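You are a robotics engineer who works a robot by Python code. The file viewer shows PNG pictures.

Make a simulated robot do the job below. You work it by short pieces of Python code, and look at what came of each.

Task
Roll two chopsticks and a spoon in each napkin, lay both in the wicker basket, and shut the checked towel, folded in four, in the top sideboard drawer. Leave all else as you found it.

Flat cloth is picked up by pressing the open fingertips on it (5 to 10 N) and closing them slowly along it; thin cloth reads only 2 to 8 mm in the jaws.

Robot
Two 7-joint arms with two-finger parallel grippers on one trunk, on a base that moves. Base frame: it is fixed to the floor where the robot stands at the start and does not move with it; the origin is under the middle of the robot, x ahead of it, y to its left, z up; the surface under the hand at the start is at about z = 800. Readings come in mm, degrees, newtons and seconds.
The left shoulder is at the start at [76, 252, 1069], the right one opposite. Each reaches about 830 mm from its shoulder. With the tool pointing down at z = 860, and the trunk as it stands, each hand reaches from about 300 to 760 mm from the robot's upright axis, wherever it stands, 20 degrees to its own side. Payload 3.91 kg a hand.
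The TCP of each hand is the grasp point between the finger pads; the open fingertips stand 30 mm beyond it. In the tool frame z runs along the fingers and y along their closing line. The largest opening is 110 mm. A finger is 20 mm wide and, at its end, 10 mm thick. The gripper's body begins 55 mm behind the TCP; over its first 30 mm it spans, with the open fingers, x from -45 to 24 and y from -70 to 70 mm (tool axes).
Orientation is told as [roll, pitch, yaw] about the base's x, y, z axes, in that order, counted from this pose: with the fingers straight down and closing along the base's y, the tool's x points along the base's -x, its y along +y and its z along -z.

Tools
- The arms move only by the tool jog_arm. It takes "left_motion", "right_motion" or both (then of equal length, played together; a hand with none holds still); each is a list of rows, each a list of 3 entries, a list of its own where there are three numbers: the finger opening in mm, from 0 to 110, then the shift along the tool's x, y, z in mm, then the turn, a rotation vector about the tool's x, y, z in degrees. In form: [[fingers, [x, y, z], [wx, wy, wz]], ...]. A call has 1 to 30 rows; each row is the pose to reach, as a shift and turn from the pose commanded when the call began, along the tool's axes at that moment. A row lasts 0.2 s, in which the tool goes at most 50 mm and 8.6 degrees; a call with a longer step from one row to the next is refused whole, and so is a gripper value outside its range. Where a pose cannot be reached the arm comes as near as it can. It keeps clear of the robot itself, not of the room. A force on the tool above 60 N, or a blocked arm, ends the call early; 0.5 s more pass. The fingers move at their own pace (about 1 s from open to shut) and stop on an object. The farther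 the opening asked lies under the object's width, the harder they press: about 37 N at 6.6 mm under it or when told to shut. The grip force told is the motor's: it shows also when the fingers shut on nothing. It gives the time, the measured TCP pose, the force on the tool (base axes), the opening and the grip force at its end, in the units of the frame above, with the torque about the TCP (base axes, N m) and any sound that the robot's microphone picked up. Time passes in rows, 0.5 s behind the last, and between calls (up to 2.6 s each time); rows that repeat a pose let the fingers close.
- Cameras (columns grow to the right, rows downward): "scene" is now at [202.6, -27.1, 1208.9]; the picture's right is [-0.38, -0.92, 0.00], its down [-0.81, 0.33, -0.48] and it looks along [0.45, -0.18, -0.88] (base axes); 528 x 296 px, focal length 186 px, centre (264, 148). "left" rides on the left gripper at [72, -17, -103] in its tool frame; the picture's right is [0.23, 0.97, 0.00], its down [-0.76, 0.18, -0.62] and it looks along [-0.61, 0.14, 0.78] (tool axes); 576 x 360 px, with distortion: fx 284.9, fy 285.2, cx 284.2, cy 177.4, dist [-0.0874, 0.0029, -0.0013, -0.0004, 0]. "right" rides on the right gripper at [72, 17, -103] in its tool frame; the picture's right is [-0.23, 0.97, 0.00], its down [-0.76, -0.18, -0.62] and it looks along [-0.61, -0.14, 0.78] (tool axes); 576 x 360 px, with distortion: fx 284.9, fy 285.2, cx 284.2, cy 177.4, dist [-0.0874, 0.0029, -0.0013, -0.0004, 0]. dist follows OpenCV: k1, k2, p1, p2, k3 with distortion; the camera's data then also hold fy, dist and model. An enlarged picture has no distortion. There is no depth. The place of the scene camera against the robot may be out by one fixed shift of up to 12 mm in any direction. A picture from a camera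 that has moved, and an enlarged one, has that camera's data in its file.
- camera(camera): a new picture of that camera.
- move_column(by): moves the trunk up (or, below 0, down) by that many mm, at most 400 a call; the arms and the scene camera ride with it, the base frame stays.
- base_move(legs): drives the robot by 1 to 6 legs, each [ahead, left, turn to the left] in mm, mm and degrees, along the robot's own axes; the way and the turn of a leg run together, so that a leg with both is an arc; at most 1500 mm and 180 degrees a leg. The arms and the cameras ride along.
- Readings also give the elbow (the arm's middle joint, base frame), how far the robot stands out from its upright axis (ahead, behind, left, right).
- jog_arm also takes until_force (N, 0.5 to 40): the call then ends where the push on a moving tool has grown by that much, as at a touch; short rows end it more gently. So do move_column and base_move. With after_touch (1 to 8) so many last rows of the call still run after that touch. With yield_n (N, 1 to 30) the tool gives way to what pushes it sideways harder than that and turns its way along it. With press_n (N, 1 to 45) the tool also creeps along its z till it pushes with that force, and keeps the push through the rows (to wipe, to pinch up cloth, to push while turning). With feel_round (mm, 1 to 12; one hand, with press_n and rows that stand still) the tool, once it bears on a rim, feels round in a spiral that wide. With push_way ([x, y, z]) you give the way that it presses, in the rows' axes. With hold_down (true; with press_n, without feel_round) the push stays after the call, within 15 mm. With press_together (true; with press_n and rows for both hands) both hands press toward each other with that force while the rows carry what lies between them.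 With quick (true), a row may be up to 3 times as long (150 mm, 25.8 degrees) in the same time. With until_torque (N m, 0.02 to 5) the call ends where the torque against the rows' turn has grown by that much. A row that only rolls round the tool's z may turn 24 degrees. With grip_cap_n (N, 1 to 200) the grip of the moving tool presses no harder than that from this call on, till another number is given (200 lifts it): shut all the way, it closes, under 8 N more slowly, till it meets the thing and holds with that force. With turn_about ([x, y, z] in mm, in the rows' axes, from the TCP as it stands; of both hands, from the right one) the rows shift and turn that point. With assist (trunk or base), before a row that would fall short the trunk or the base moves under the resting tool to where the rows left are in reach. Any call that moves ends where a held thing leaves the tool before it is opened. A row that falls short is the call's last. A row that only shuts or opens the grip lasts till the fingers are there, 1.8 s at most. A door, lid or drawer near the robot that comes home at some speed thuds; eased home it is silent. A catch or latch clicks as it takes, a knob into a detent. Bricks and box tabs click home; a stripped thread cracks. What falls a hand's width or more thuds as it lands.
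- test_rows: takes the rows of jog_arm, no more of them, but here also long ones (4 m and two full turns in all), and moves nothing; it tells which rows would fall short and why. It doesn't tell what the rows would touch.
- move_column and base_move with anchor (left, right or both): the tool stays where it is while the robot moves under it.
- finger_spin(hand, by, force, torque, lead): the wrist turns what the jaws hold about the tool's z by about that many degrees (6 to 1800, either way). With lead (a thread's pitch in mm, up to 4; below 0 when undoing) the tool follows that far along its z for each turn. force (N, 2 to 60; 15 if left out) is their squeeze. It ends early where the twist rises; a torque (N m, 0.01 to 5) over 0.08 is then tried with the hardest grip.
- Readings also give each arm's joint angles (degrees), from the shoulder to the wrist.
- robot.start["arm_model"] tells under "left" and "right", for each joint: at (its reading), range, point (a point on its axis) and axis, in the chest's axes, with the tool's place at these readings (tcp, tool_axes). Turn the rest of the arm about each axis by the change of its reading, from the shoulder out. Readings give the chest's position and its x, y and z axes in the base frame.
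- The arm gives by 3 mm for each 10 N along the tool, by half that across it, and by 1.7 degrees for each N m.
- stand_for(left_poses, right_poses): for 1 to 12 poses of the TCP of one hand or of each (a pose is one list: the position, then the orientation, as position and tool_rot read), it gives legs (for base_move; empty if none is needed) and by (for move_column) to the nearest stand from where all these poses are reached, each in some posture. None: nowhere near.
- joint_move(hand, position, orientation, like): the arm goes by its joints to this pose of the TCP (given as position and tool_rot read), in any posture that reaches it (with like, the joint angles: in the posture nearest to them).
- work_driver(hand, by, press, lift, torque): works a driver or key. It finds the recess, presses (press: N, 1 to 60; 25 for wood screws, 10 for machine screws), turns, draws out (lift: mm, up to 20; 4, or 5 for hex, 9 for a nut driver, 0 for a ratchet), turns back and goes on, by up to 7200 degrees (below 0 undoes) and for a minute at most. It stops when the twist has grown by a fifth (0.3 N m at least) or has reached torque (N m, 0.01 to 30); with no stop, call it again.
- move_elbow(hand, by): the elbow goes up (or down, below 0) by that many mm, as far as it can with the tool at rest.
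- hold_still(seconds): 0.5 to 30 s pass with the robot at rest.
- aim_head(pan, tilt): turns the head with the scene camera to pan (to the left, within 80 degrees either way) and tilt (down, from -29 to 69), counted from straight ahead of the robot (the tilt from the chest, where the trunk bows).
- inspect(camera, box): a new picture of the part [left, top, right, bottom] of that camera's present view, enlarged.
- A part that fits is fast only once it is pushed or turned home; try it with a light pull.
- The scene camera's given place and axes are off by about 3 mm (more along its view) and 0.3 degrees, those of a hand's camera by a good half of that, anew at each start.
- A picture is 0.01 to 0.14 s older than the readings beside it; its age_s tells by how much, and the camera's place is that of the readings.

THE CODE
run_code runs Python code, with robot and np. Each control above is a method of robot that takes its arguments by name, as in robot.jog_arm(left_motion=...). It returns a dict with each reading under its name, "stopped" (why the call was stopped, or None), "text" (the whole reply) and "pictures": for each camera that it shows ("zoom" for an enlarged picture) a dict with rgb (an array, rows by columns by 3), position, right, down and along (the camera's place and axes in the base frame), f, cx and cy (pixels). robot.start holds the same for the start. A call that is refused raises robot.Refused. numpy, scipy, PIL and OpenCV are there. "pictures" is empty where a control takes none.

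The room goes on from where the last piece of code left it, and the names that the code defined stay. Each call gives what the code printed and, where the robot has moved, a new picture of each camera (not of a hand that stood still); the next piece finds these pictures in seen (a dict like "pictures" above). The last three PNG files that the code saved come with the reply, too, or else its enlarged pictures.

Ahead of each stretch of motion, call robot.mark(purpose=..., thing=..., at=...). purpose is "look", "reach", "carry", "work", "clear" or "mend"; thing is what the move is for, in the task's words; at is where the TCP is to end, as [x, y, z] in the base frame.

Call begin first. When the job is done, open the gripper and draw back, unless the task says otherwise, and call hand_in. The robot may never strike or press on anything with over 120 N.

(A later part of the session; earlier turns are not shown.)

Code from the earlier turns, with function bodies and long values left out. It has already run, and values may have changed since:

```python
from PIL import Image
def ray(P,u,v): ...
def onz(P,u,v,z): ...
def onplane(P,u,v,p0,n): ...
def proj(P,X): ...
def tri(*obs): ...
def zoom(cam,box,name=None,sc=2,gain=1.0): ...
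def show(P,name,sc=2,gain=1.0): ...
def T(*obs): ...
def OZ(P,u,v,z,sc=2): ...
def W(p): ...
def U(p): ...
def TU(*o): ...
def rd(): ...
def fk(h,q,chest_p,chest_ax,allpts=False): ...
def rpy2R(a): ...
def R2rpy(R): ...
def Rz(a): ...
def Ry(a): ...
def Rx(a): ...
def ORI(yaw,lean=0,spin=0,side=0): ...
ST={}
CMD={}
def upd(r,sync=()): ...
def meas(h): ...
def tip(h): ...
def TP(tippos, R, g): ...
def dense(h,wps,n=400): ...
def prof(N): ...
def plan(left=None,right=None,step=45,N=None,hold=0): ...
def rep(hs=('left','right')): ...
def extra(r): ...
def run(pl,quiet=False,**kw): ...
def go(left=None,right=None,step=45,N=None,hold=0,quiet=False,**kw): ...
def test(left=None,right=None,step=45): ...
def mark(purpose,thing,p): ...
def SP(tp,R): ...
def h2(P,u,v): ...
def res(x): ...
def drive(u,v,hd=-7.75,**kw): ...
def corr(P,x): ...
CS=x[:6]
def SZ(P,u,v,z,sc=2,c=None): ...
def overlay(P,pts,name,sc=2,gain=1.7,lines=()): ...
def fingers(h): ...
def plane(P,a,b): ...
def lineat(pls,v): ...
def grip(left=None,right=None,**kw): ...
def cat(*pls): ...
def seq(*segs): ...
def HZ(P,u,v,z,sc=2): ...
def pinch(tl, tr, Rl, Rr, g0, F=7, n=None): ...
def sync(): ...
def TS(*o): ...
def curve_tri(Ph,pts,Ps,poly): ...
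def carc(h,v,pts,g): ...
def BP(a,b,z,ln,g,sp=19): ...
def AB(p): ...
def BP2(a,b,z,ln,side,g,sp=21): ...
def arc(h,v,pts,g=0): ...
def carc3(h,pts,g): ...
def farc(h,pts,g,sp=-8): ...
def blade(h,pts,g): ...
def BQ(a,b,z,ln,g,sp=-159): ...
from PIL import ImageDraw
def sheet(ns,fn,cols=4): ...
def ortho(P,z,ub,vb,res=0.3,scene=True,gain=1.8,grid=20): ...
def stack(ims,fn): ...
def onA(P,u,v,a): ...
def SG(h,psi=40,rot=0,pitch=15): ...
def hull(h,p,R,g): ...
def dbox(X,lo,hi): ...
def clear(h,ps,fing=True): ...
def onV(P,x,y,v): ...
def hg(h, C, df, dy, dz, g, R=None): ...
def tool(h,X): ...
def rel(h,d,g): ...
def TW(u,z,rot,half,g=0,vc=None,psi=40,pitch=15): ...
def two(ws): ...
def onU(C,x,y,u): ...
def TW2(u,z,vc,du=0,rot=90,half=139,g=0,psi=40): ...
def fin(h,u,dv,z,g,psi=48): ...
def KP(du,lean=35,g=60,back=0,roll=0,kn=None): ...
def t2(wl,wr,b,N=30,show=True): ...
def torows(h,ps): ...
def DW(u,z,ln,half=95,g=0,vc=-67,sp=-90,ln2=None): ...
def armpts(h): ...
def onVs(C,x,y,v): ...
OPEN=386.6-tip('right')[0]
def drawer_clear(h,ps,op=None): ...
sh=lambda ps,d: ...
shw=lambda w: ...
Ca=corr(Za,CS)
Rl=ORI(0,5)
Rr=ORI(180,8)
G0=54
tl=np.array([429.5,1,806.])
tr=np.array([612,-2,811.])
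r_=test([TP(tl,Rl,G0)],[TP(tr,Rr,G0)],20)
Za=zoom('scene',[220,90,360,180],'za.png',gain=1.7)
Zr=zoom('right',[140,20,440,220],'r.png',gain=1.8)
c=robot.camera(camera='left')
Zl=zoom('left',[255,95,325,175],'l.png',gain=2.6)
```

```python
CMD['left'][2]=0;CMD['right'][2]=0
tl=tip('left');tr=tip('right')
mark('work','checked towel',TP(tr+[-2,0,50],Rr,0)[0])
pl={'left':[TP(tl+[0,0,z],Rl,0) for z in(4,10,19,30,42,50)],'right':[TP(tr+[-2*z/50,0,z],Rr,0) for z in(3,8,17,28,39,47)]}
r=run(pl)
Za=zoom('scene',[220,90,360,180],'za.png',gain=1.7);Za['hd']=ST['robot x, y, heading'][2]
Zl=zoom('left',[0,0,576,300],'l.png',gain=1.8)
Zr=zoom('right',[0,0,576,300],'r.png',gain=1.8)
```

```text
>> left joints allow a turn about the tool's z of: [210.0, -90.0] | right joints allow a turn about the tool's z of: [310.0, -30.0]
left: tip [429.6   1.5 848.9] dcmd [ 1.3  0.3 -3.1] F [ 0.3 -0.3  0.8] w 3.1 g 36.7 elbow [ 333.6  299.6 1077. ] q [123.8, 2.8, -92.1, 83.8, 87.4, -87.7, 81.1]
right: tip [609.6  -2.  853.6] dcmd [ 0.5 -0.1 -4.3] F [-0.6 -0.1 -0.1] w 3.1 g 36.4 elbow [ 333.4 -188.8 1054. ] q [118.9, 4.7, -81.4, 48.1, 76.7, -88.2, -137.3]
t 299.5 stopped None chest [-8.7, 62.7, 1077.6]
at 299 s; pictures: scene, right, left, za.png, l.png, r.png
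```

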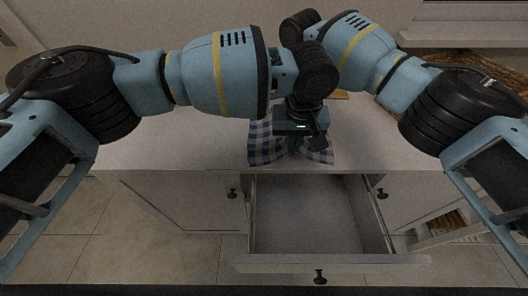

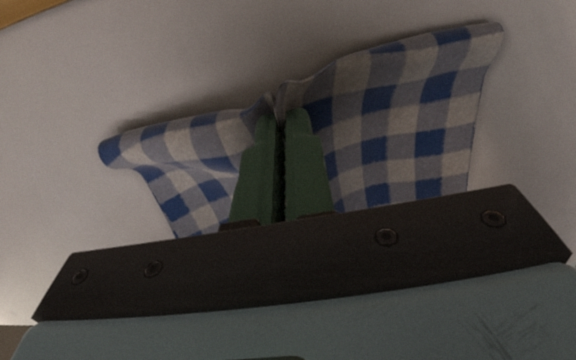

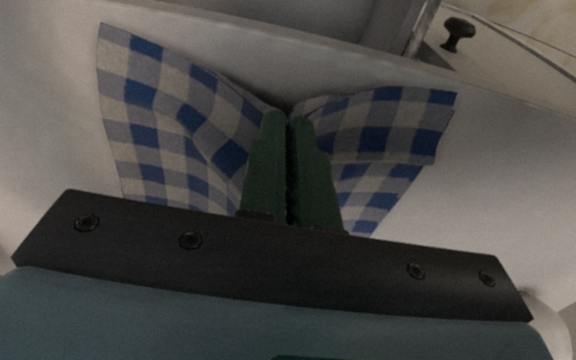

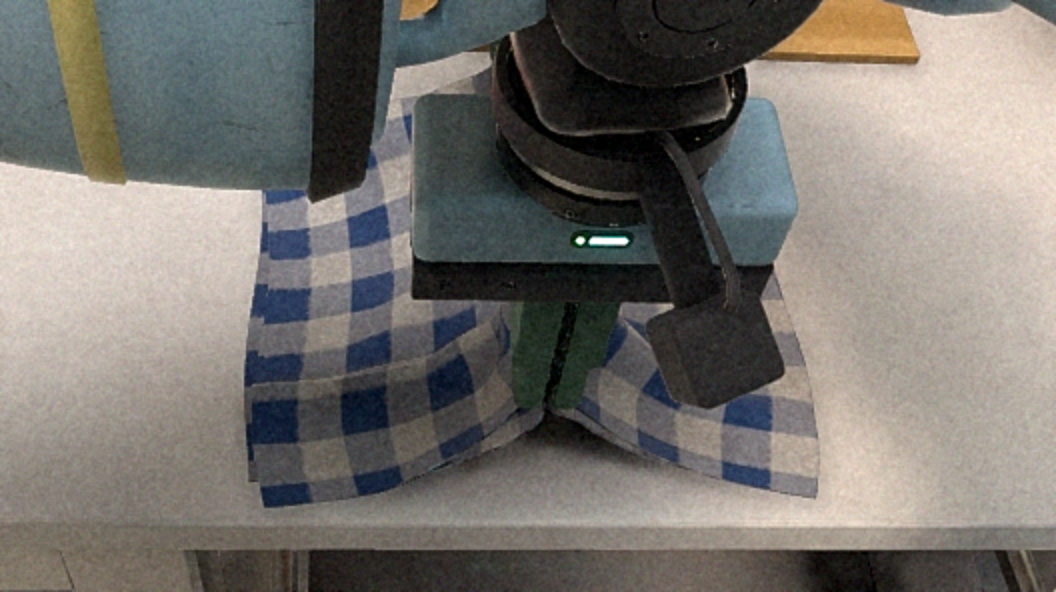

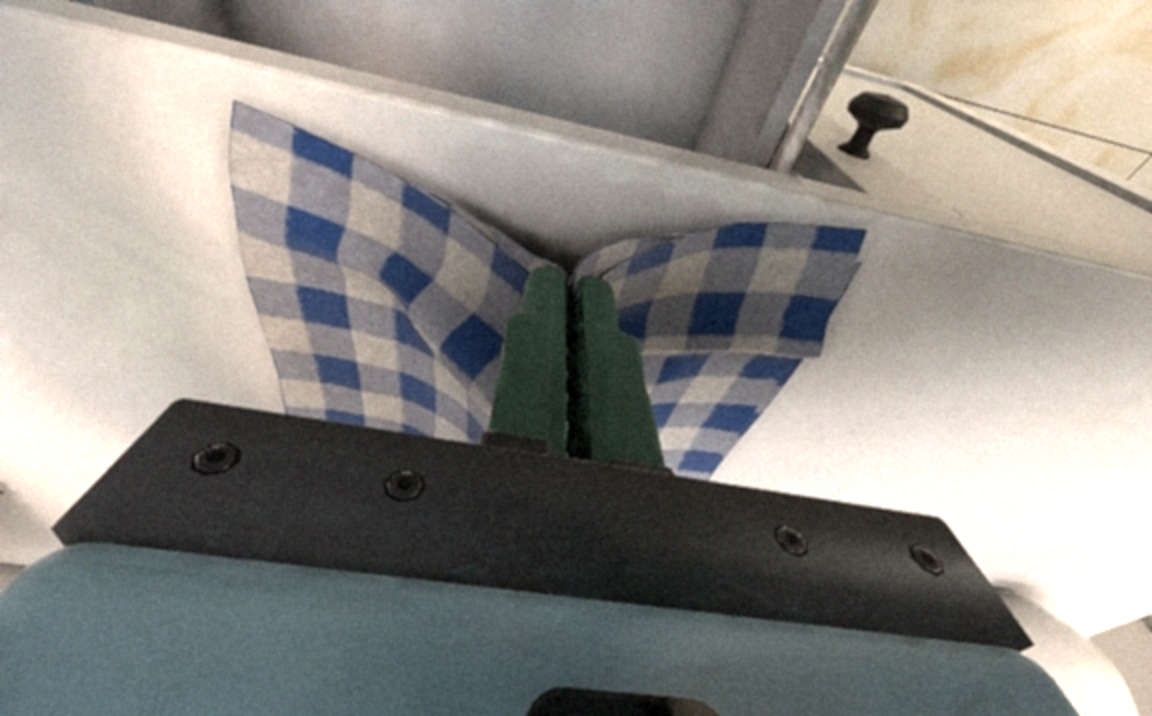

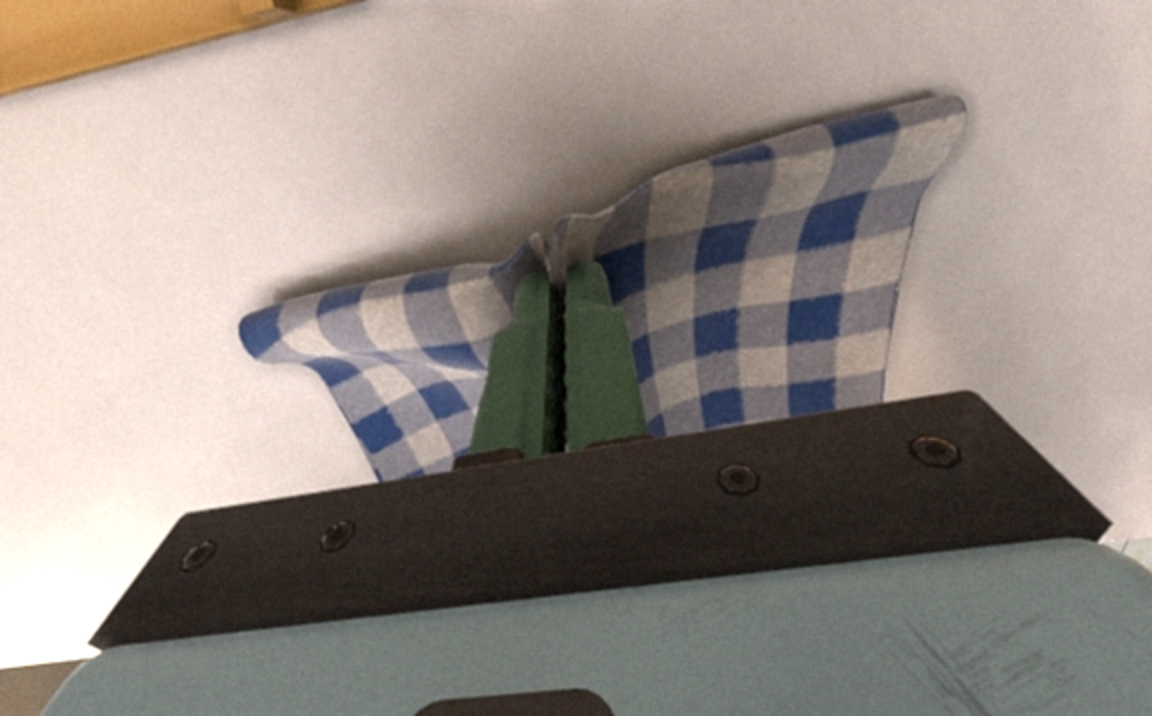

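```python
upd(r,('left','right'))
HF=90
def DW(u,z,ln,g=0,vc=-67,sp=-90,ln2=None,half=None):
    half=HF if half is None else half
    d=Rz(sp)@np.array([1.,0,0]);c=np.array([u,vc,z])
    return TP(c-half*d,ORI(sp,ln),g),TP(c+half*d+[0,0,5],ORI(sp+180,ln if ln2 is None else ln2),g)
wl,wr=two([DW(518,925,5,vc=0,sp=0,ln2=7),DW(503,963,4,vc=-8,sp=-20,ln2=5),DW(430,968,0,vc=-40,sp=-62),DW(335,945,-4),DW(300,890,-7)])
wl2,wr2=two([DW(262,800,-9),DW(240,725,-10),DW(292,702,-3),DW(360,645,12),DW(412,590,25)])
r_=test(wl,wr,40)
pl=plan(wl+wl2,wr+wr2,N=30)
print(robot.test_rows(right_motion=torows('right',pl['right']),left_motion=torows('left',pl['left']))['text'])
pl=plan(wl+wl2,wr+wr2,N=90)
for h in pl: print(h,drawer_clear(h,pl[h]))
```

```text
18 rows: every row is in reach
every row is in reach
left {'front': (25, 72), 'sideL': (-17, 89), 'floor': (8, 89), 'top': (0, 81)}
right {'front': (29, 72), 'sideR': (-17, 85), 'floor': (13, 89), 'top': (0, 81)}
at 299 s; pictures: scene
```

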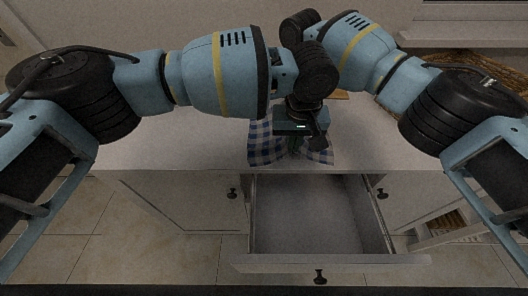

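```python
Zd1=zoom('scene',[232,168,272,262],'d1.png',gain=2.0);Zd1['hd']=ST['robot x, y, heading'][2]
Zd2=zoom('scene',[335,168,415,262],'d2.png',gain=2.0);Zd2['hd']=Zd1['hd']
Zd3=zoom('left',[330,0,470,90],'d3.png',gain=2.0)
```

```text
at 299 s; pictures: d1.png, d2.png, d3.png
```

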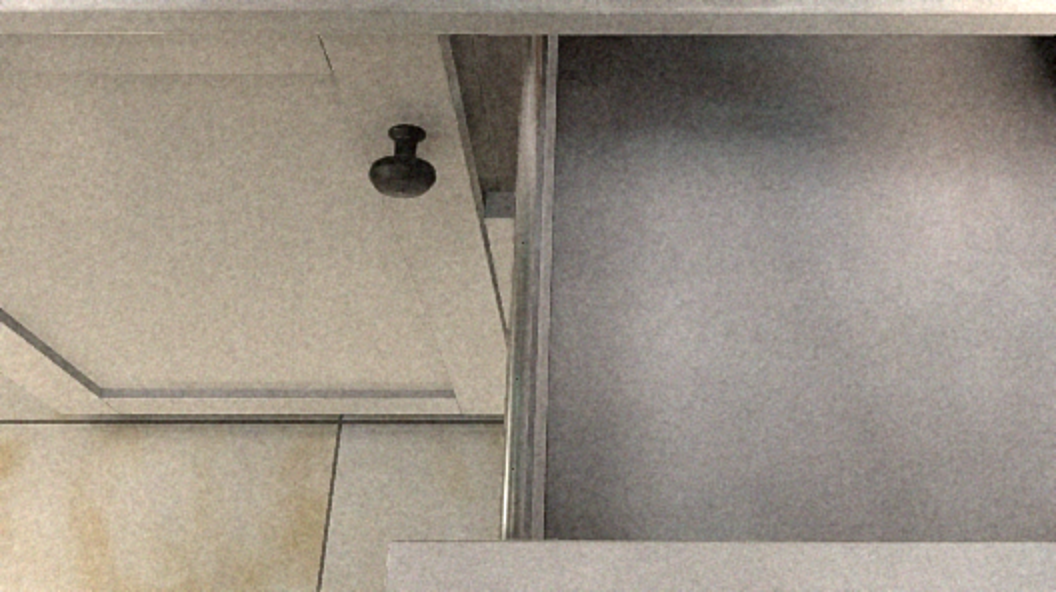

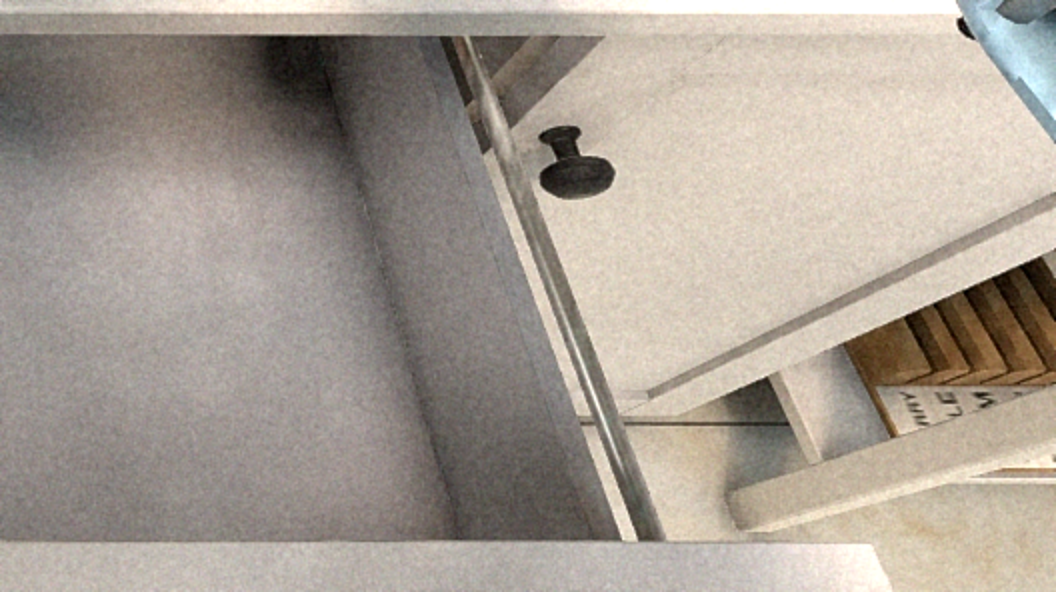

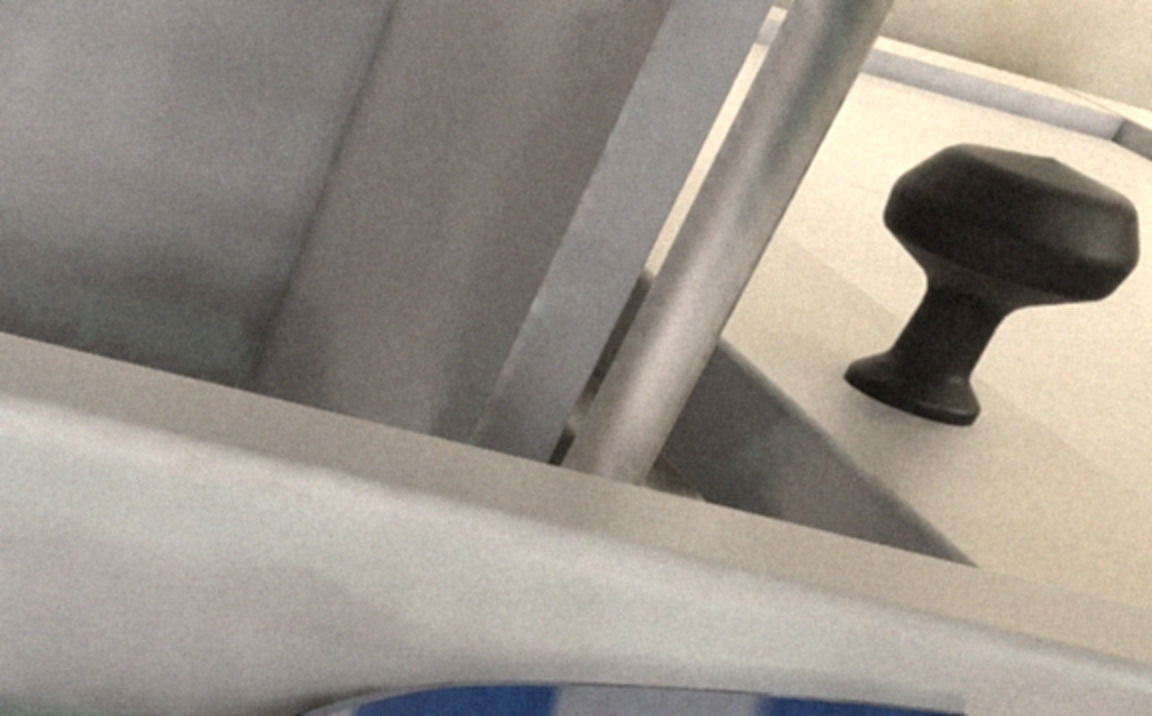

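```python
def vzline(C,x,y):
    a=U(OZ(C,x,y,800));b=U(OZ(C,x,y,500));return a[1:],b[1:]-a[1:]
def isect(l1,l2):
    t=np.linalg.solve(np.c_[l1[1],-l2[1]],l2[0]-l1[0]);return (l1[0]+t[0]*l1[1]).round(1)
C1=corr(Zd1,CS);C2=corr(Zd2,CS)
mir=lambda l,c=-67.5:(np.array([2*c-l[0][0],l[0][1]]),np.array([-l[1][0],l[1][1]]))
for nm,s1,s2,h3 in(('floor',(554,200),(376,250),(305,235)),('walltop in',(545,200),(497,250),(575,210)),('rail',(526,200),(541,250),(716,255))):
    print(nm,'scene+hand',isect(vzline(C1,*s1),vzline(Zd3,*h3)),'mirror+hand',isect(mir(vzline(C2,*s2)),vzline(Zd3,*h3)),'scene+mirror',isect(vzline(C1,*s1),mir(vzline(C2,*s2))))
# camera housing of the left hand as the scene camera sees it
Ca=corr(Za,CS);p,R=meas('left')
al=np.array([-.61,.14,.78]);ri=np.array([.23,.97,0]);dn=np.array([-.76,.18,-.62]);c0=np.array([72,-17,-103.])
pts=[W(p+R@(c0+a*al+b*ri+c*dn)) for a in(0,-25) for b in(-18,18) for c in(-18,18)]
im=Image.fromarray(np.clip(Za['rgb']*1.7,0,255).astype(np.uint8)).resize((1056,592),Image.BICUBIC);D=ImageDraw.Draw(im)
for i,q in enumerate(pts):
    x,y=proj(Ca,q)*2+.5;D.ellipse([x-3,y-3,x+3,y+3],fill=(255,0,0) if i<4 else (0,255,0))
im.save('a.png')
```

```text
floor scene+hand [101.9 581. ] mirror+hand [103.7 574.9] scene+mirror [102.  578.5]
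walltop in scene+hand [101.6 690.1] mirror+hand [ 90.8 716.1] scene+mirror [101.2 698.2]
rail scene+hand [109.1 716.9] mirror+hand [105.4 724.4] scene+mirror [109.  718.7]
at 299 s; pictures: a.png
```

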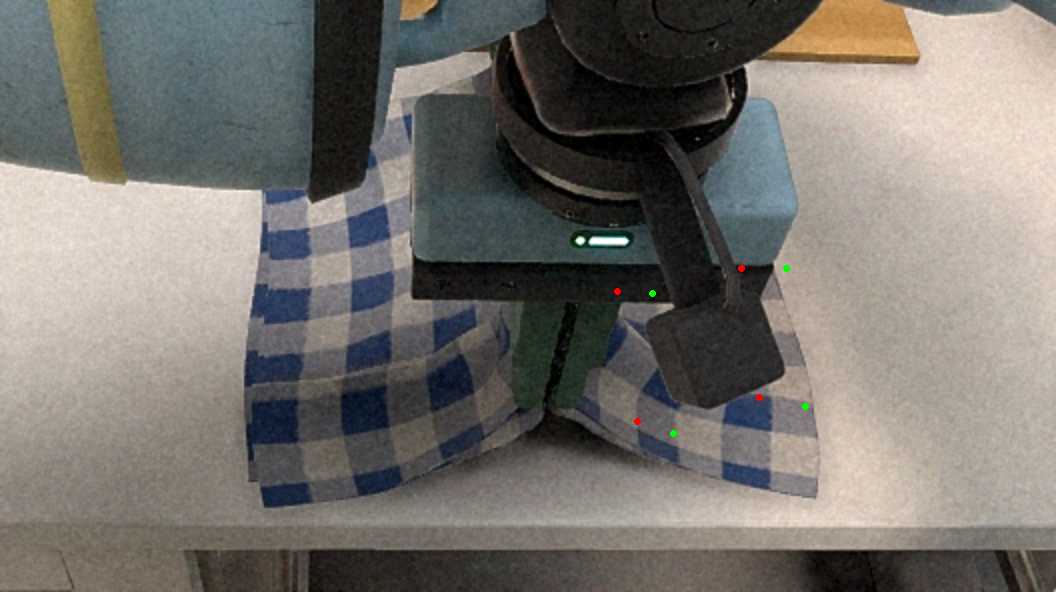

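```python
def hull2(h,p,R,g):
    s=-1 if h=='left' else 1
    al=np.array([-.61,-.14*s,.78]);ri=np.array([-.23*s,.97,0]);dn=np.array([-.76,-.18*s,-.62]);c0=np.array([72,17*s,-103.])
    P=[(*(c0+a*al+b*ri+c*dn),0) for a in(0,-11,-22) for b in(-14,0,14) for c in(-14,0,14)]
    P+=[(x,17*s*(x-30)/42,-135+(x-30)*.35,9) for x in(30,42,54,66)]
    hw=max(60,g/2+20)
    P+=[(x,y,z,0) for x in(-30,24) for y in(-hw,0,hw) for z in(-55,-70,-85,-98)]+[(x,y,z,0) for x in(-45,) for y in(-20,20) for z in(-55,-75,-98)]
    P+=[(x,y*(g/2+k),z,0) for x in(-10,10) for y in(-1,1) for k,z in((0,30),(10,30),(14,5),(16,-25),(28,-30),(28,-55))]
    P+=[(0,0,-115,40),(0,0,-140,42),(0,0,-190,56)]
    A=np.array(P,float);return p+A[:,:3]@R.T,A[:,3]
def drawer_clear(h,ps,op=None,lim=60):
    op=OPEN if op is None else op;f=404-op;best={}
    for i,(p,R,g) in enumerate(ps):
        X,rad=hull2(h,p,R,g)
        d={'front':dbox(X,(f,-281,548),(f+18,147,781)),'knob':dbox(X,(f-34,-89,648),(f,-53,684)),'sideL':dbox(X,(f,102,560),(700,116,725)),'sideR':dbox(X,(f,-251,560),(700,-237,725)),
           'floor':dbox(X,(f,-250,560),(700,120,578)),'top':dbox(X,(393,-735,776),(812,590,800))}
        for k,v in d.items():
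            m=float((v-rad).min())
            if k not in best or m<best[k][0]: best[k]=(round(m),i)
    return {k:v for k,v in best.items() if v[0]<lim}
def DW(u,z,ln,tilt=0,g=0,vc=-67,sp=-90,ln2=None,half=None):
    half=HF if half is None else half
    d=Rz(sp)@np.array([1.,0,0]);c=np.array([u,vc,z])
    return TP(c-half*d,ORI(sp,ln,0,-tilt),g),TP(c+half*d+[0,0,5],ORI(sp+180,ln if ln2 is None else ln2,0,tilt),g)
wl,wr=two([DW(518,925,5,vc=0,sp=0,ln2=7),DW(503,963,4,vc=-8,sp=-20,ln2=5),DW(430,968,0,vc=-40,sp=-62),DW(340,950,-4,3),DW(305,900,-7,6)])
wl2,wr2=two([DW(262,800,-10,10),DW(234,724,-12,12),DW(280,702,-4,12),DW(322,662,4,12),DW(350,626,10,12),DW(362,607,12,12)])
pl=plan(wl+wl2,wr+wr2,N=30)
t=robot.test_rows(right_motion=torows('right',pl['right']),left_motion=torows('left',pl['left']))['text'];print(t)
pl=plan(wl+wl2,wr+wr2,N=90)
for h in pl: print(h,drawer_clear(h,pl[h]))
pl=plan(wl,wr,38)
print([round(np.linalg.norm((a[0]+30*a[1][:,2])-(b[0]+30*b[1][:,2]))) for a,b in zip(pl['left'],pl['right'])])
```

```text
every row is in reach
left {'front': (18, 76), 'sideL': (0, 89), 'floor': (25, 89), 'top': (10, 85)}
right {'front': (20, 73), 'sideR': (1, 89), 'floor': (30, 89), 'top': (8, 86)}
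[180, 180, 180, 179, 179, 180, 179, 179, 178, 178, 178, 180, 180, 179, 179, 180, 180, 180, 180]
at 299 s; pictures: scene
```

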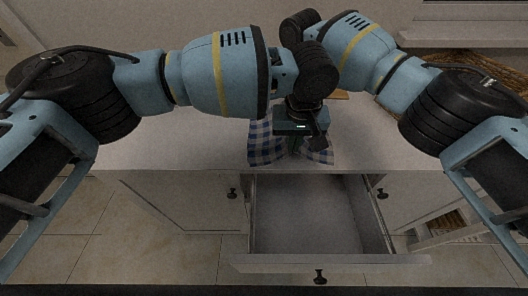

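```python
mark('carry','checked towel',wr[-1][0])
r=run(pl)
Za=zoom('scene',[200,90,430,260],'za.png',gain=1.7);Za['hd']=ST['robot x, y, heading'][2]
Zl=zoom('left',[0,0,576,300],'l.png',gain=1.8)
Zr=zoom('right',[0,0,576,300],'r.png',gain=1.8)
```

```text
>> left joints allow a turn about the tool's z of: [180.0, -190.0] | right joints allow a turn about the tool's z of: [190.0, -150.0]
left: tip [304.7  22.9 899.7] dcmd [-0.2 -0.  -0.3] F [ 0.1 -0.1 -0.2] w 3.1 g 37.1 elbow [ 331.6  350.9 1063.1] q [120.5, 11.5, -79.8, 107.3, 97.9, -93.0, 6.7]
right: tip [ 304.4 -155.   906.6] dcmd [-0.5  2.   1.6] F [ 0.3 -0.4 -0.1] w 3.1 g 36.6 elbow [ 205.2 -454.5 1076.1] q [123.3, 57.3, -80.2, 127.7, 106.0, -94.9, -17.5]
t 303.8 stopped None chest [-8.7, 62.8, 1077.3]
at 304 s; pictures: scene, right, left, za.png, l.png, r.png
```

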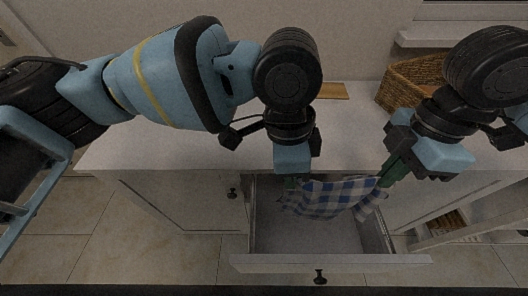

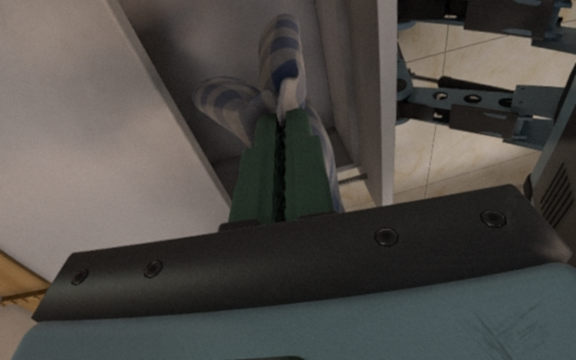

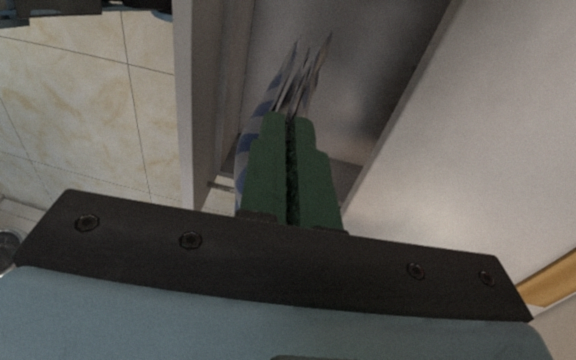

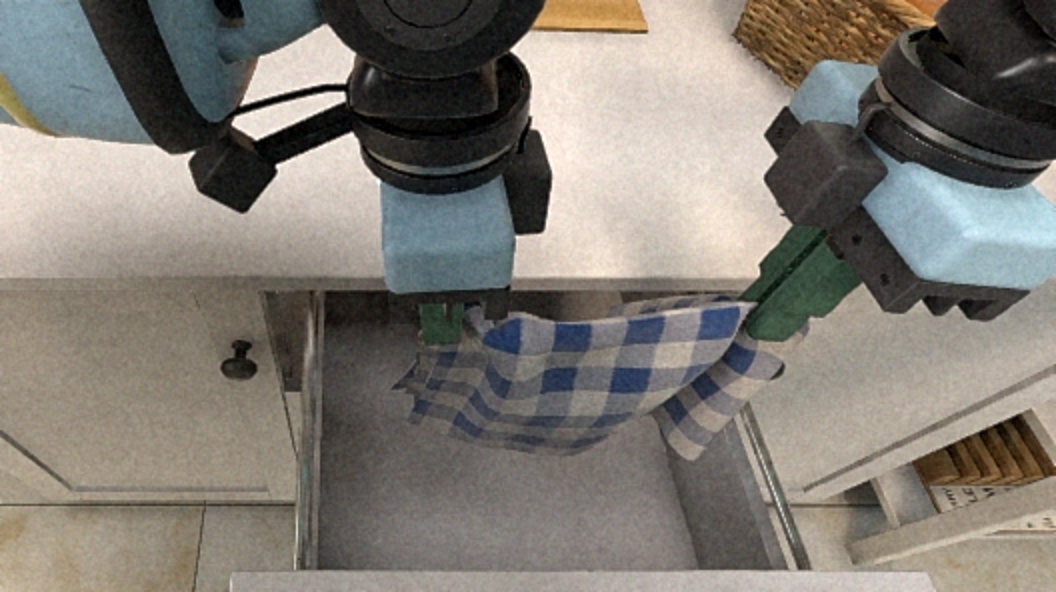

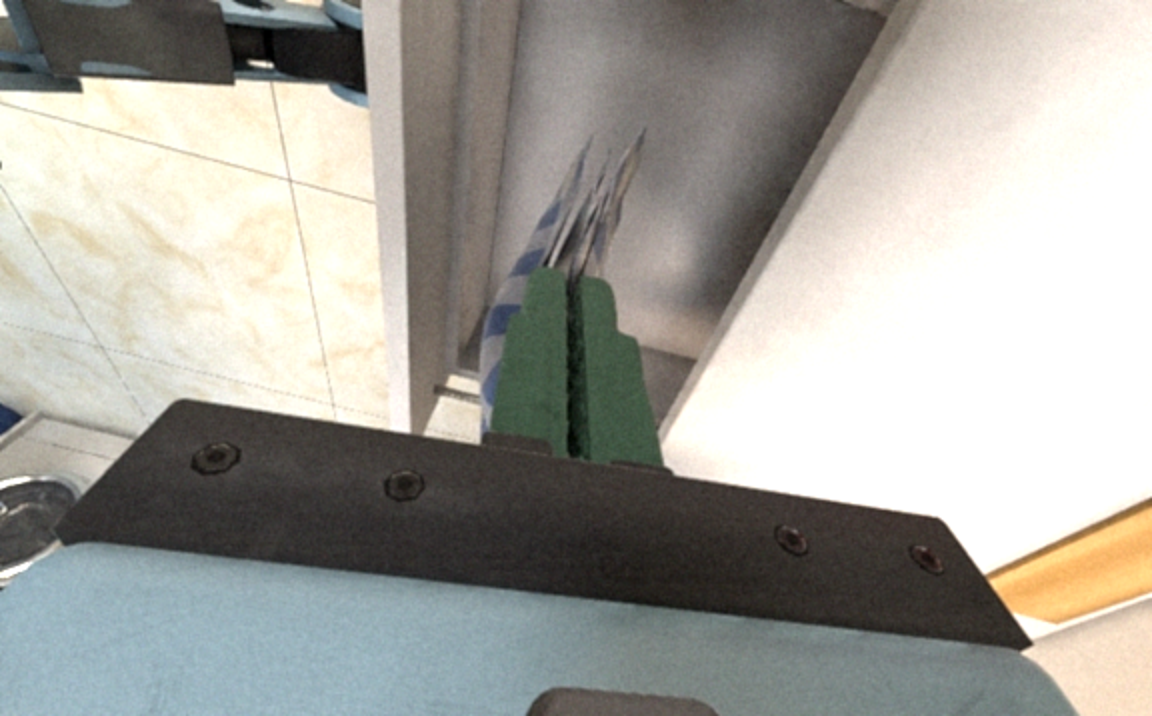

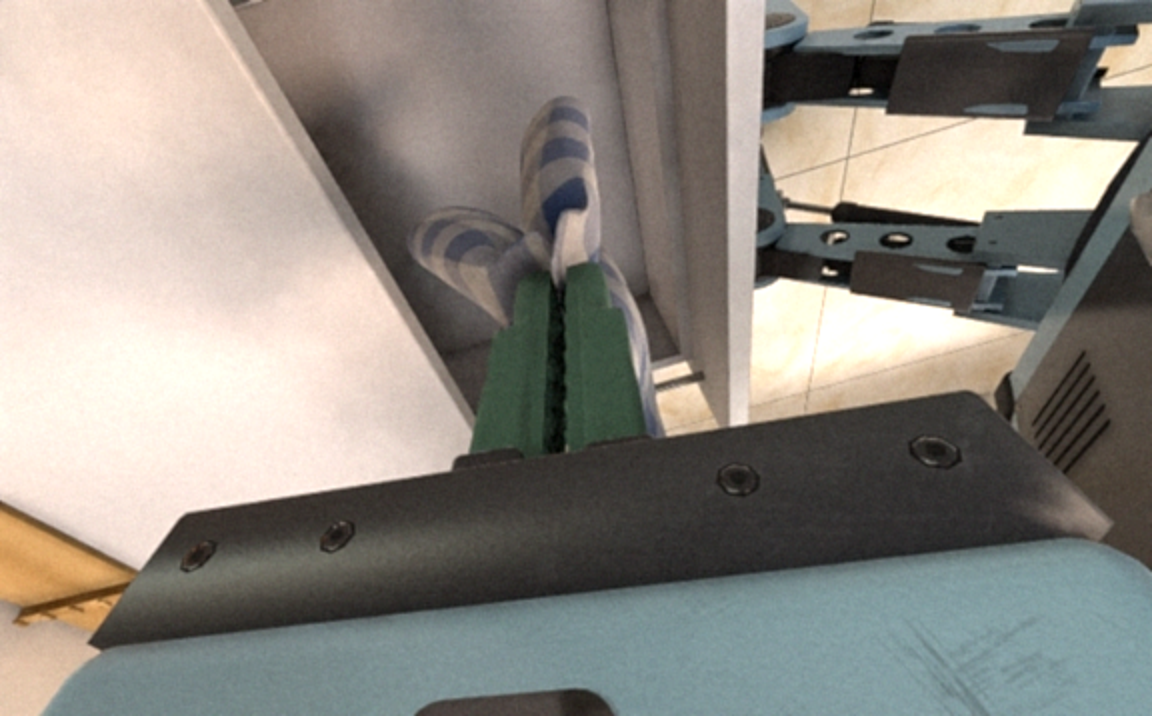

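```python
Ca=corr(Za,CS)
print('left far corner',TU((Ca,391,388),(Zl,645,127)),'left near corner',TU((Ca,407,420),(Zl,592,136)))
print('near tube bottom',TU((Ca,700,455),(Zr,565,97)))
for z in(760,775,790): print(z,'far tube',HZ(Zr,415,232,z),HZ(Zr,460,207,z),'near flap mid',SZ(Za,570,456,z))
Zq=zoom('scene',[270,165,400,235],'zq.png',gain=2.0)
Zr2=zoom('right',[180,30,340,170],'r.png',gain=2.2)
```

```text
left far corner (array([320.5,  42.8, 767.7]), [0.9, 0.9]) left near corner (array([296.6,  32.1, 768. ]), [0.9, 0.9])
near tube bottom (array([ 276.6, -175.2,  758.6]), [1.1, 1.1])
760 far tube [ 378.9 -130.7  760. ] [ 348.9 -137.1  760. ] near flap mid [274.  -82.2 760. ]
775 far tube [ 374.8 -136.8  775. ] [ 346.4 -142.8  775. ] near flap mid [269.6 -77.3 775. ]
790 far tube [ 370.6 -142.8  790. ] [ 343.9 -148.6  790. ] near flap mid [265.2 -72.3 790. ]
at 304 s; pictures: zq.png, r.png
```

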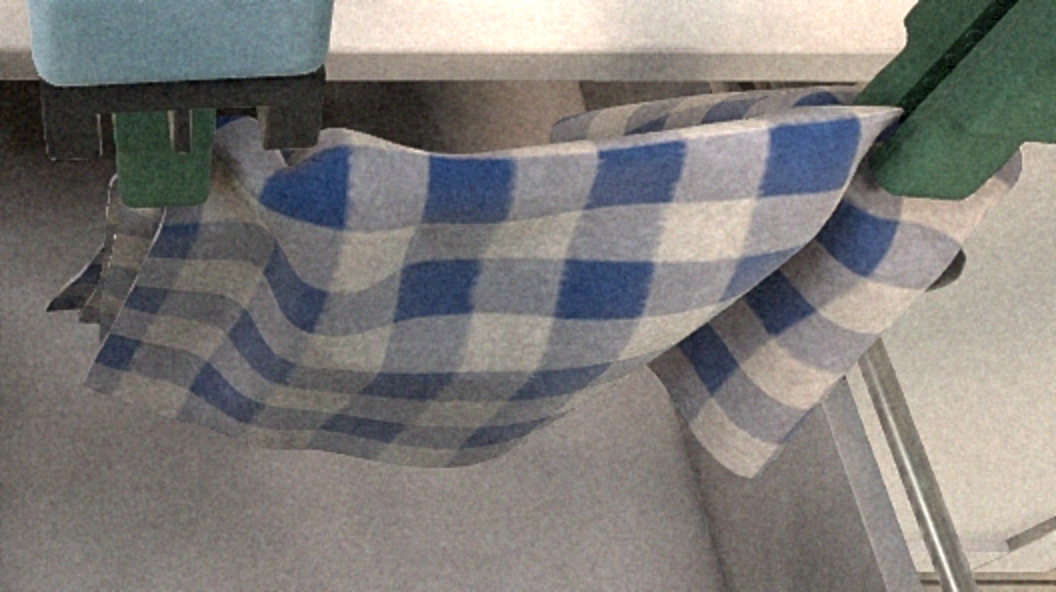

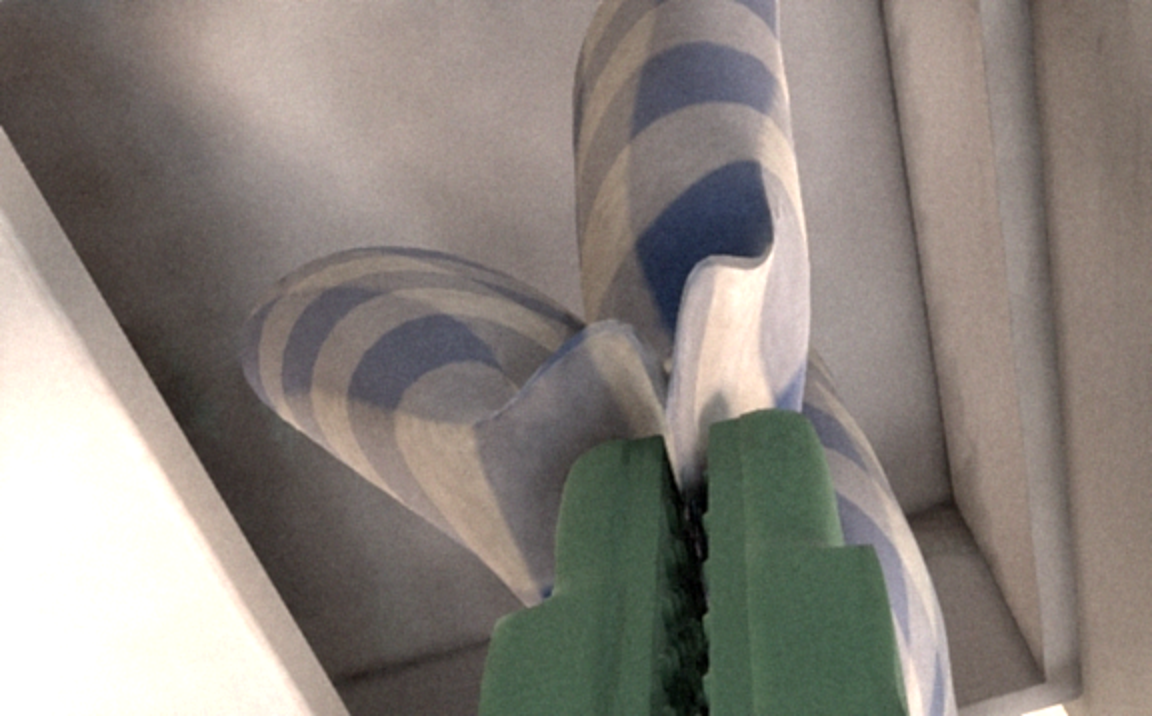

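```python
def DW(u,z,ln,tilt=0,g=0,vc=-67,dz=8,half=None):
    half=HF if half is None else half
    return TP([u,vc+half,z],ORI(-90,ln,0,-tilt),g),TP([u,vc-half,z+dz],ORI(90,ln,0,tilt),g)
for tilt in(10,14,18):
    A=[DW(262,815,-16,8),DW(228,738,-22,10,dz=12)]
    B=[DW(245,712,-16,10,dz=10),DW(295,700,2,tilt,dz=8),DW(335,680,16,tilt,dz=6),DW(370,645,25,tilt,dz=5),DW(390,622,26,tilt,dz=5)]
    wl,wr=two(A+B);pl=plan(wl,wr,N=90)
    print(tilt,[drawer_clear(h,pl[h]) for h in pl])
    pl=plan(wl,wr,N=30)
    print(robot.test_rows(right_motion=torows('right',pl['right']),left_motion=torows('left',pl['left']))['text'])
```

```text
10 [{'front': (18, 33), 'sideL': (0, 86), 'floor': (38, 89), 'top': (11, 87)}, {'front': (17, 32), 'sideR': (0, 87), 'floor': (43, 89), 'top': (8, 88)}]
every row is in reach
14 [{'front': (18, 33), 'sideL': (0, 87), 'floor': (37, 89), 'top': (11, 87)}, {'front': (18, 32), 'sideR': (1, 89), 'floor': (42, 89), 'top': (8, 88)}]
every row is in reach
18 [{'front': (18, 32), 'sideL': (0, 89), 'floor': (37, 89), 'top': (11, 87)}, {'front': (18, 32), 'sideR': (4, 89), 'floor': (42, 89), 'top': (8, 88)}]
every row is in reach
at 304 s; pictures: scene
```

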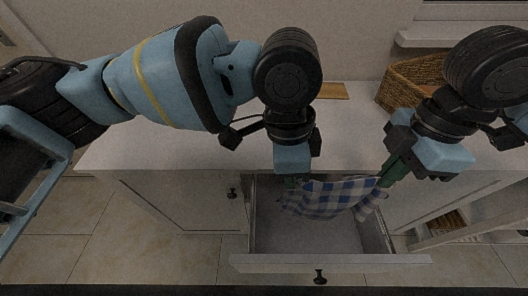

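```python
for ln in(0,8,16,24):
  for tilt in(0,10,16,24,32):
    res=None
    for z in range(660,580,-2):
        w=DW(330,z,ln,tilt,dz=0)[0];c=drawer_clear('left',[w],lim=999)
        if c['sideL'][0]<5: break
        res=z
    um=None
    for u in range(300,460,2):
        if drawer_clear('left',[DW(u,res,ln,tilt,dz=0)[0]],lim=999)['top'][0]<10: break
        um=u
    print((ln,tilt),'zmin',res,'umax',um,end=' | ')
  print()
```

```text
(0, 0) zmin 606 umax 332 | (0, 10) zmin 612 umax 334 | (0, 16) zmin 610 umax 330 | (0, 24) zmin 634 umax 336 | (0, 32) zmin 648 umax 324 | 
(8, 0) zmin 612 umax 364 | (8, 10) zmin 616 umax 364 | (8, 16) zmin 614 umax 360 | (8, 24) zmin 634 umax 344 | (8, 32) zmin 654 umax 338 | 
(16, 0) zmin 620 umax 386 | (16, 10) zmin 624 umax 368 | (16, 16) zmin 622 umax 386 | (16, 24) zmin 638 umax 360 | Traceback (most recent call last):
  File "code162", line 10, in <module>
    if drawer_clear('left',[DW(u,res,ln,tilt,dz=0)[0]],lim=999)['top'][0]<10: break
                            ~~^^^^^^^^^^^^^^^^^^^^
  File "code161", line 3, in DW
    return TP([u,vc+half,z],ORI(-90,ln,0,-tilt),g),TP([u,vc-half,z+dz],ORI(90,ln,0,tilt),g)
                                                                 ~^~~
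TypeError: unsupported operand type(s) for +: 'NoneType' and 'int'
at 304 s; pictures: none, as the robot has not moved
```

```python
A=[DW(264,815,-16,4),DW(226,738,-23,2,dz=12)]
wl,wr=two(A);pl=plan(wl,wr,30)
print([drawer_clear(h,pl[h]) for h in pl])
t=robot.test_rows(right_motion=torows('right',pl['right']),left_motion=torows('left',pl['left']))['text'];print(t)
if t.startswith('every'):
    mark('carry','checked towel',wr[-1][0])
    r=run(pl)
Za=zoom('scene',[220,150,430,280],'za.png',gain=1.8);Za['hd']=ST['robot x, y, heading'][2]
Zl=zoom('left',[100,0,476,240],'l.png',gain=2.2)
Zr=zoom('right',[100,0,476,240],'r.png',gain=2.2)
```

```text
[{'front': (16, 7)}, {'front': (16, 7)}]
every row is in reach
  >> left joints allow a turn about the tool's z of: [170.0, -170.0] | right joints allow a turn about the tool's z of: [190.0, -150.0]
left: tip [225.8  23.3 737.7] dcmd [-0.2  0.4 -0.3] F [-0.4 -0.6 -0.9] w 3.1 g 37.3 elbow [313.9 339.4 958.2] q [103.1, 9.7, -93.3, 104.8, 93.0, -84.4, 4.8]
right: tip [ 224.8 -155.2  751.3] dcmd [-1.2  1.7  1.3] F [-0.2 -0.   0. ] w 3.1 g 36.8 elbow [ 203.4 -448.7 1004.1] q [105.0, 55.6, -93.6, 128.7, 94.1, -86.8, -16.8]
t 306.2 stopped None chest [-8.9, 62.7, 1077.9]
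at 307 s; pictures: scene, right, left, za.png, l.png, r.png
```

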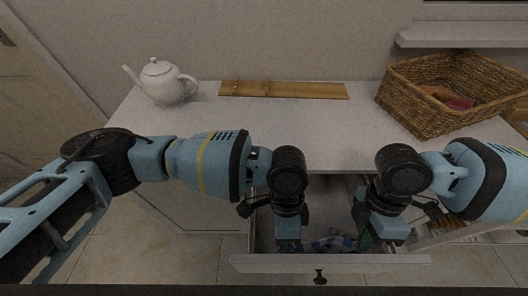

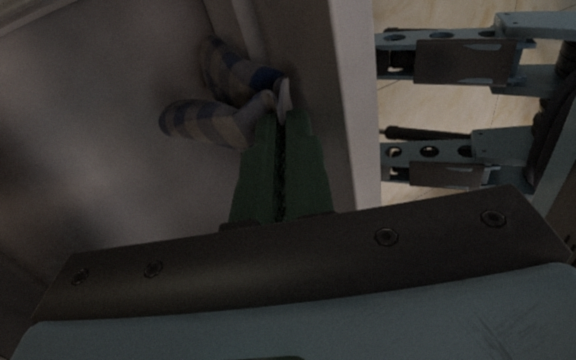

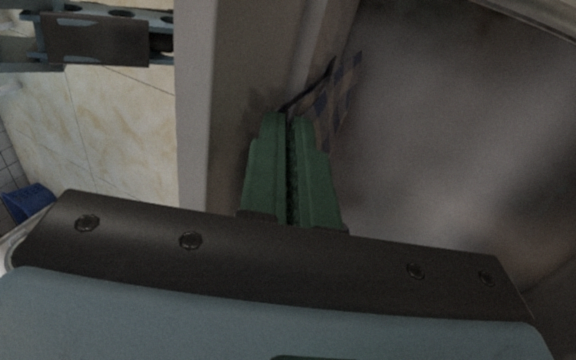

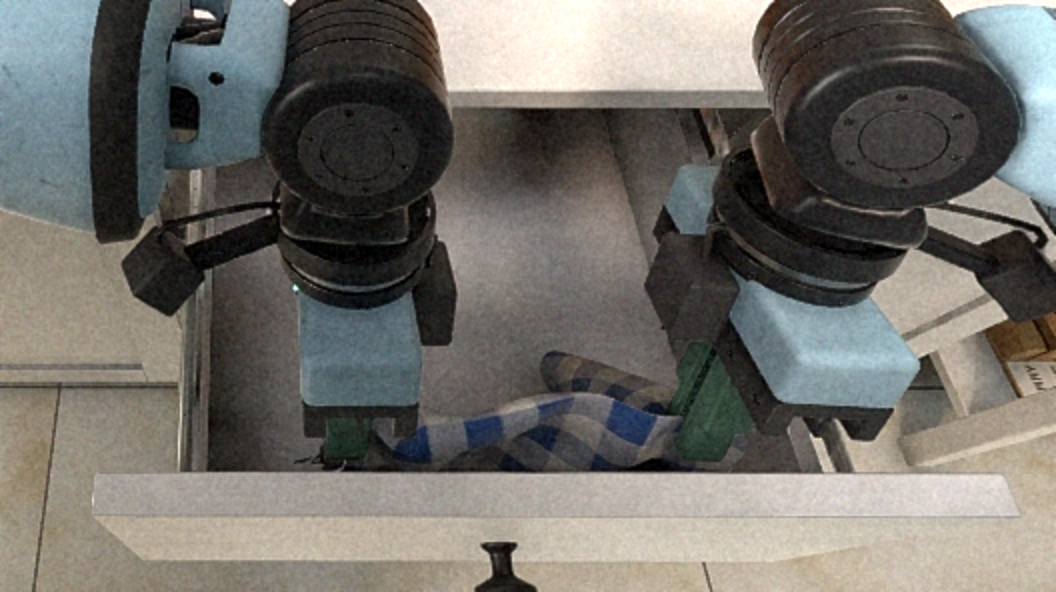

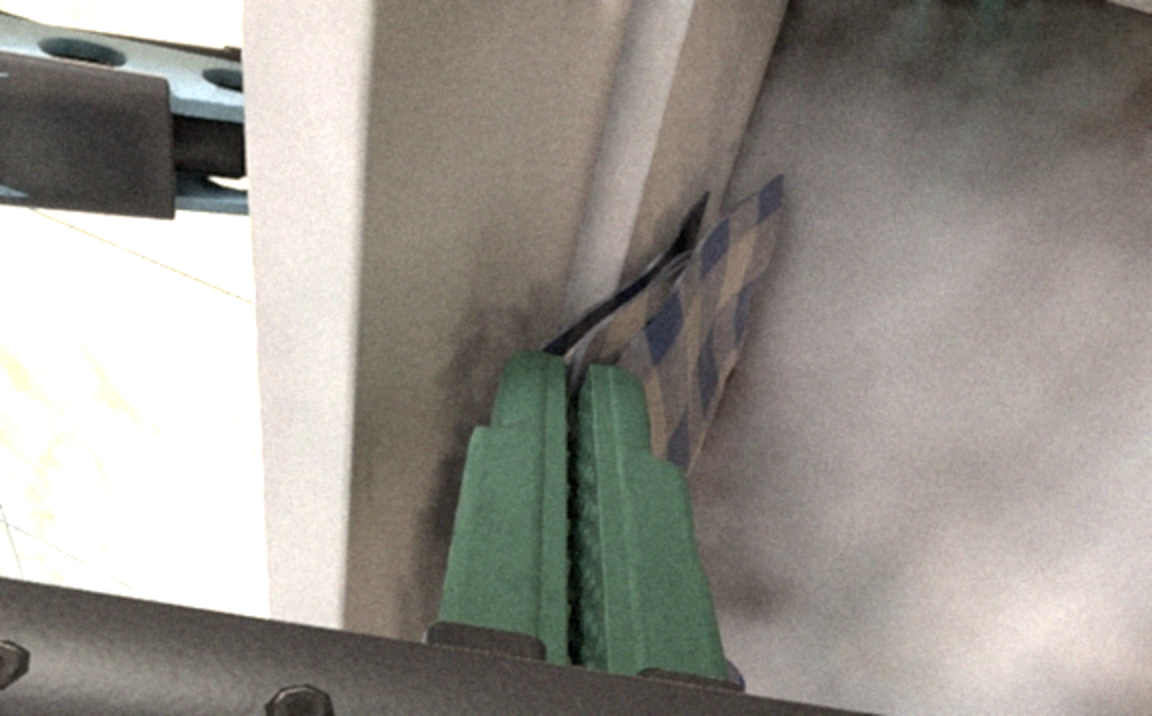

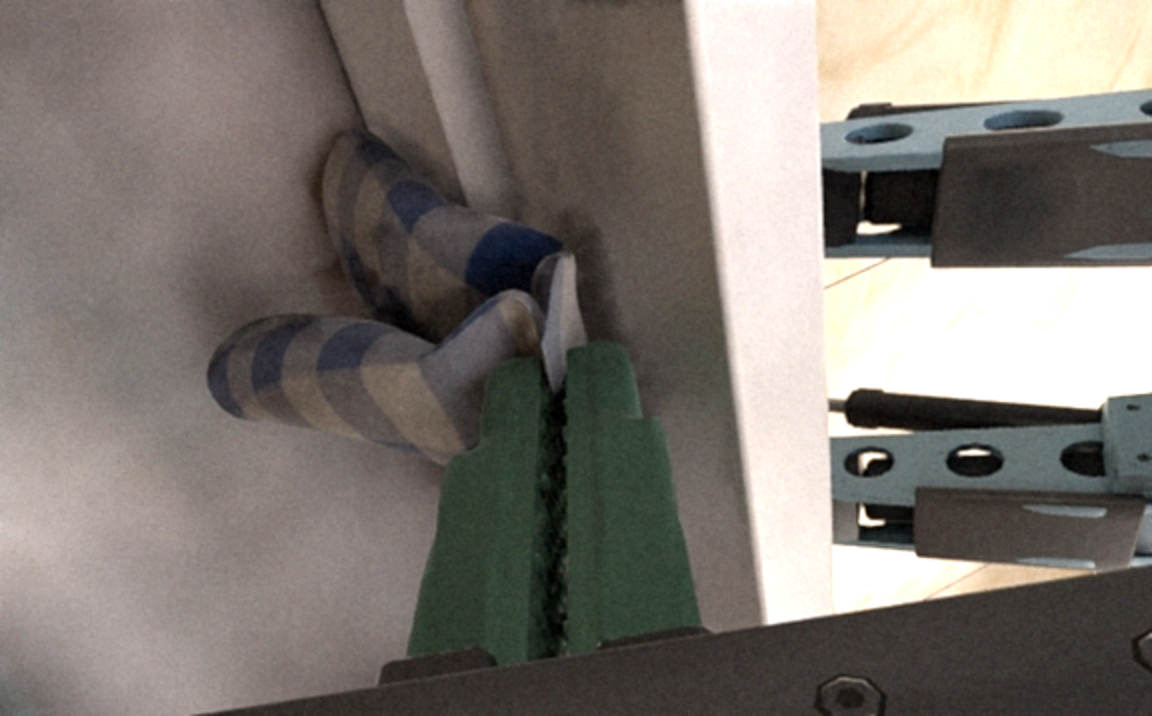

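```python
Ca=corr(Za,CS)
print('far tube',TU((Ca,548,352),(Zr,208,378)),TU((Ca,541,368),(Zr,240,418)))
print('left corners',TU((Ca,292,463),(Zl,783,175)))
print('near tube',[HZ(Zr,355,130,z) for z in(600,615)],[HZ(Zr,322,190,z) for z in(600,615)])
print('floor/front',HZ(Zr,320,5,578),HZ(Zr,362,120,578),HZ(Zl,785,10,578),HZ(Zl,725,200,578),'panel',HZ(Zr,720,300,781),HZ(Zl,360,300,781))
```

```text
far tube (array([ 298.8, -134.6,  613. ]), [1.3, 1.3]) (array([ 290.3, -123.7,  624. ]), [6.0, 6.0])
left corners (array([233. ,  42.6, 588.1]), [2.1, 2.1])
near tube [array([ 224.8, -184.6,  600. ]), array([ 226.8, -187.1,  615. ])] [array([ 241.6, -171.8,  600. ]), array([ 242.6, -175.2,  615. ])]
floor/front [ 218.5 -216.   578. ] [ 218.6 -182.8  578. ] [215.8  80.7 578. ] [217.8  25.2 578. ] panel [ 206.4 -179.2  781. ] [207.6  51.4 781. ]
at 307 s; pictures: none, as the robot has not moved
```

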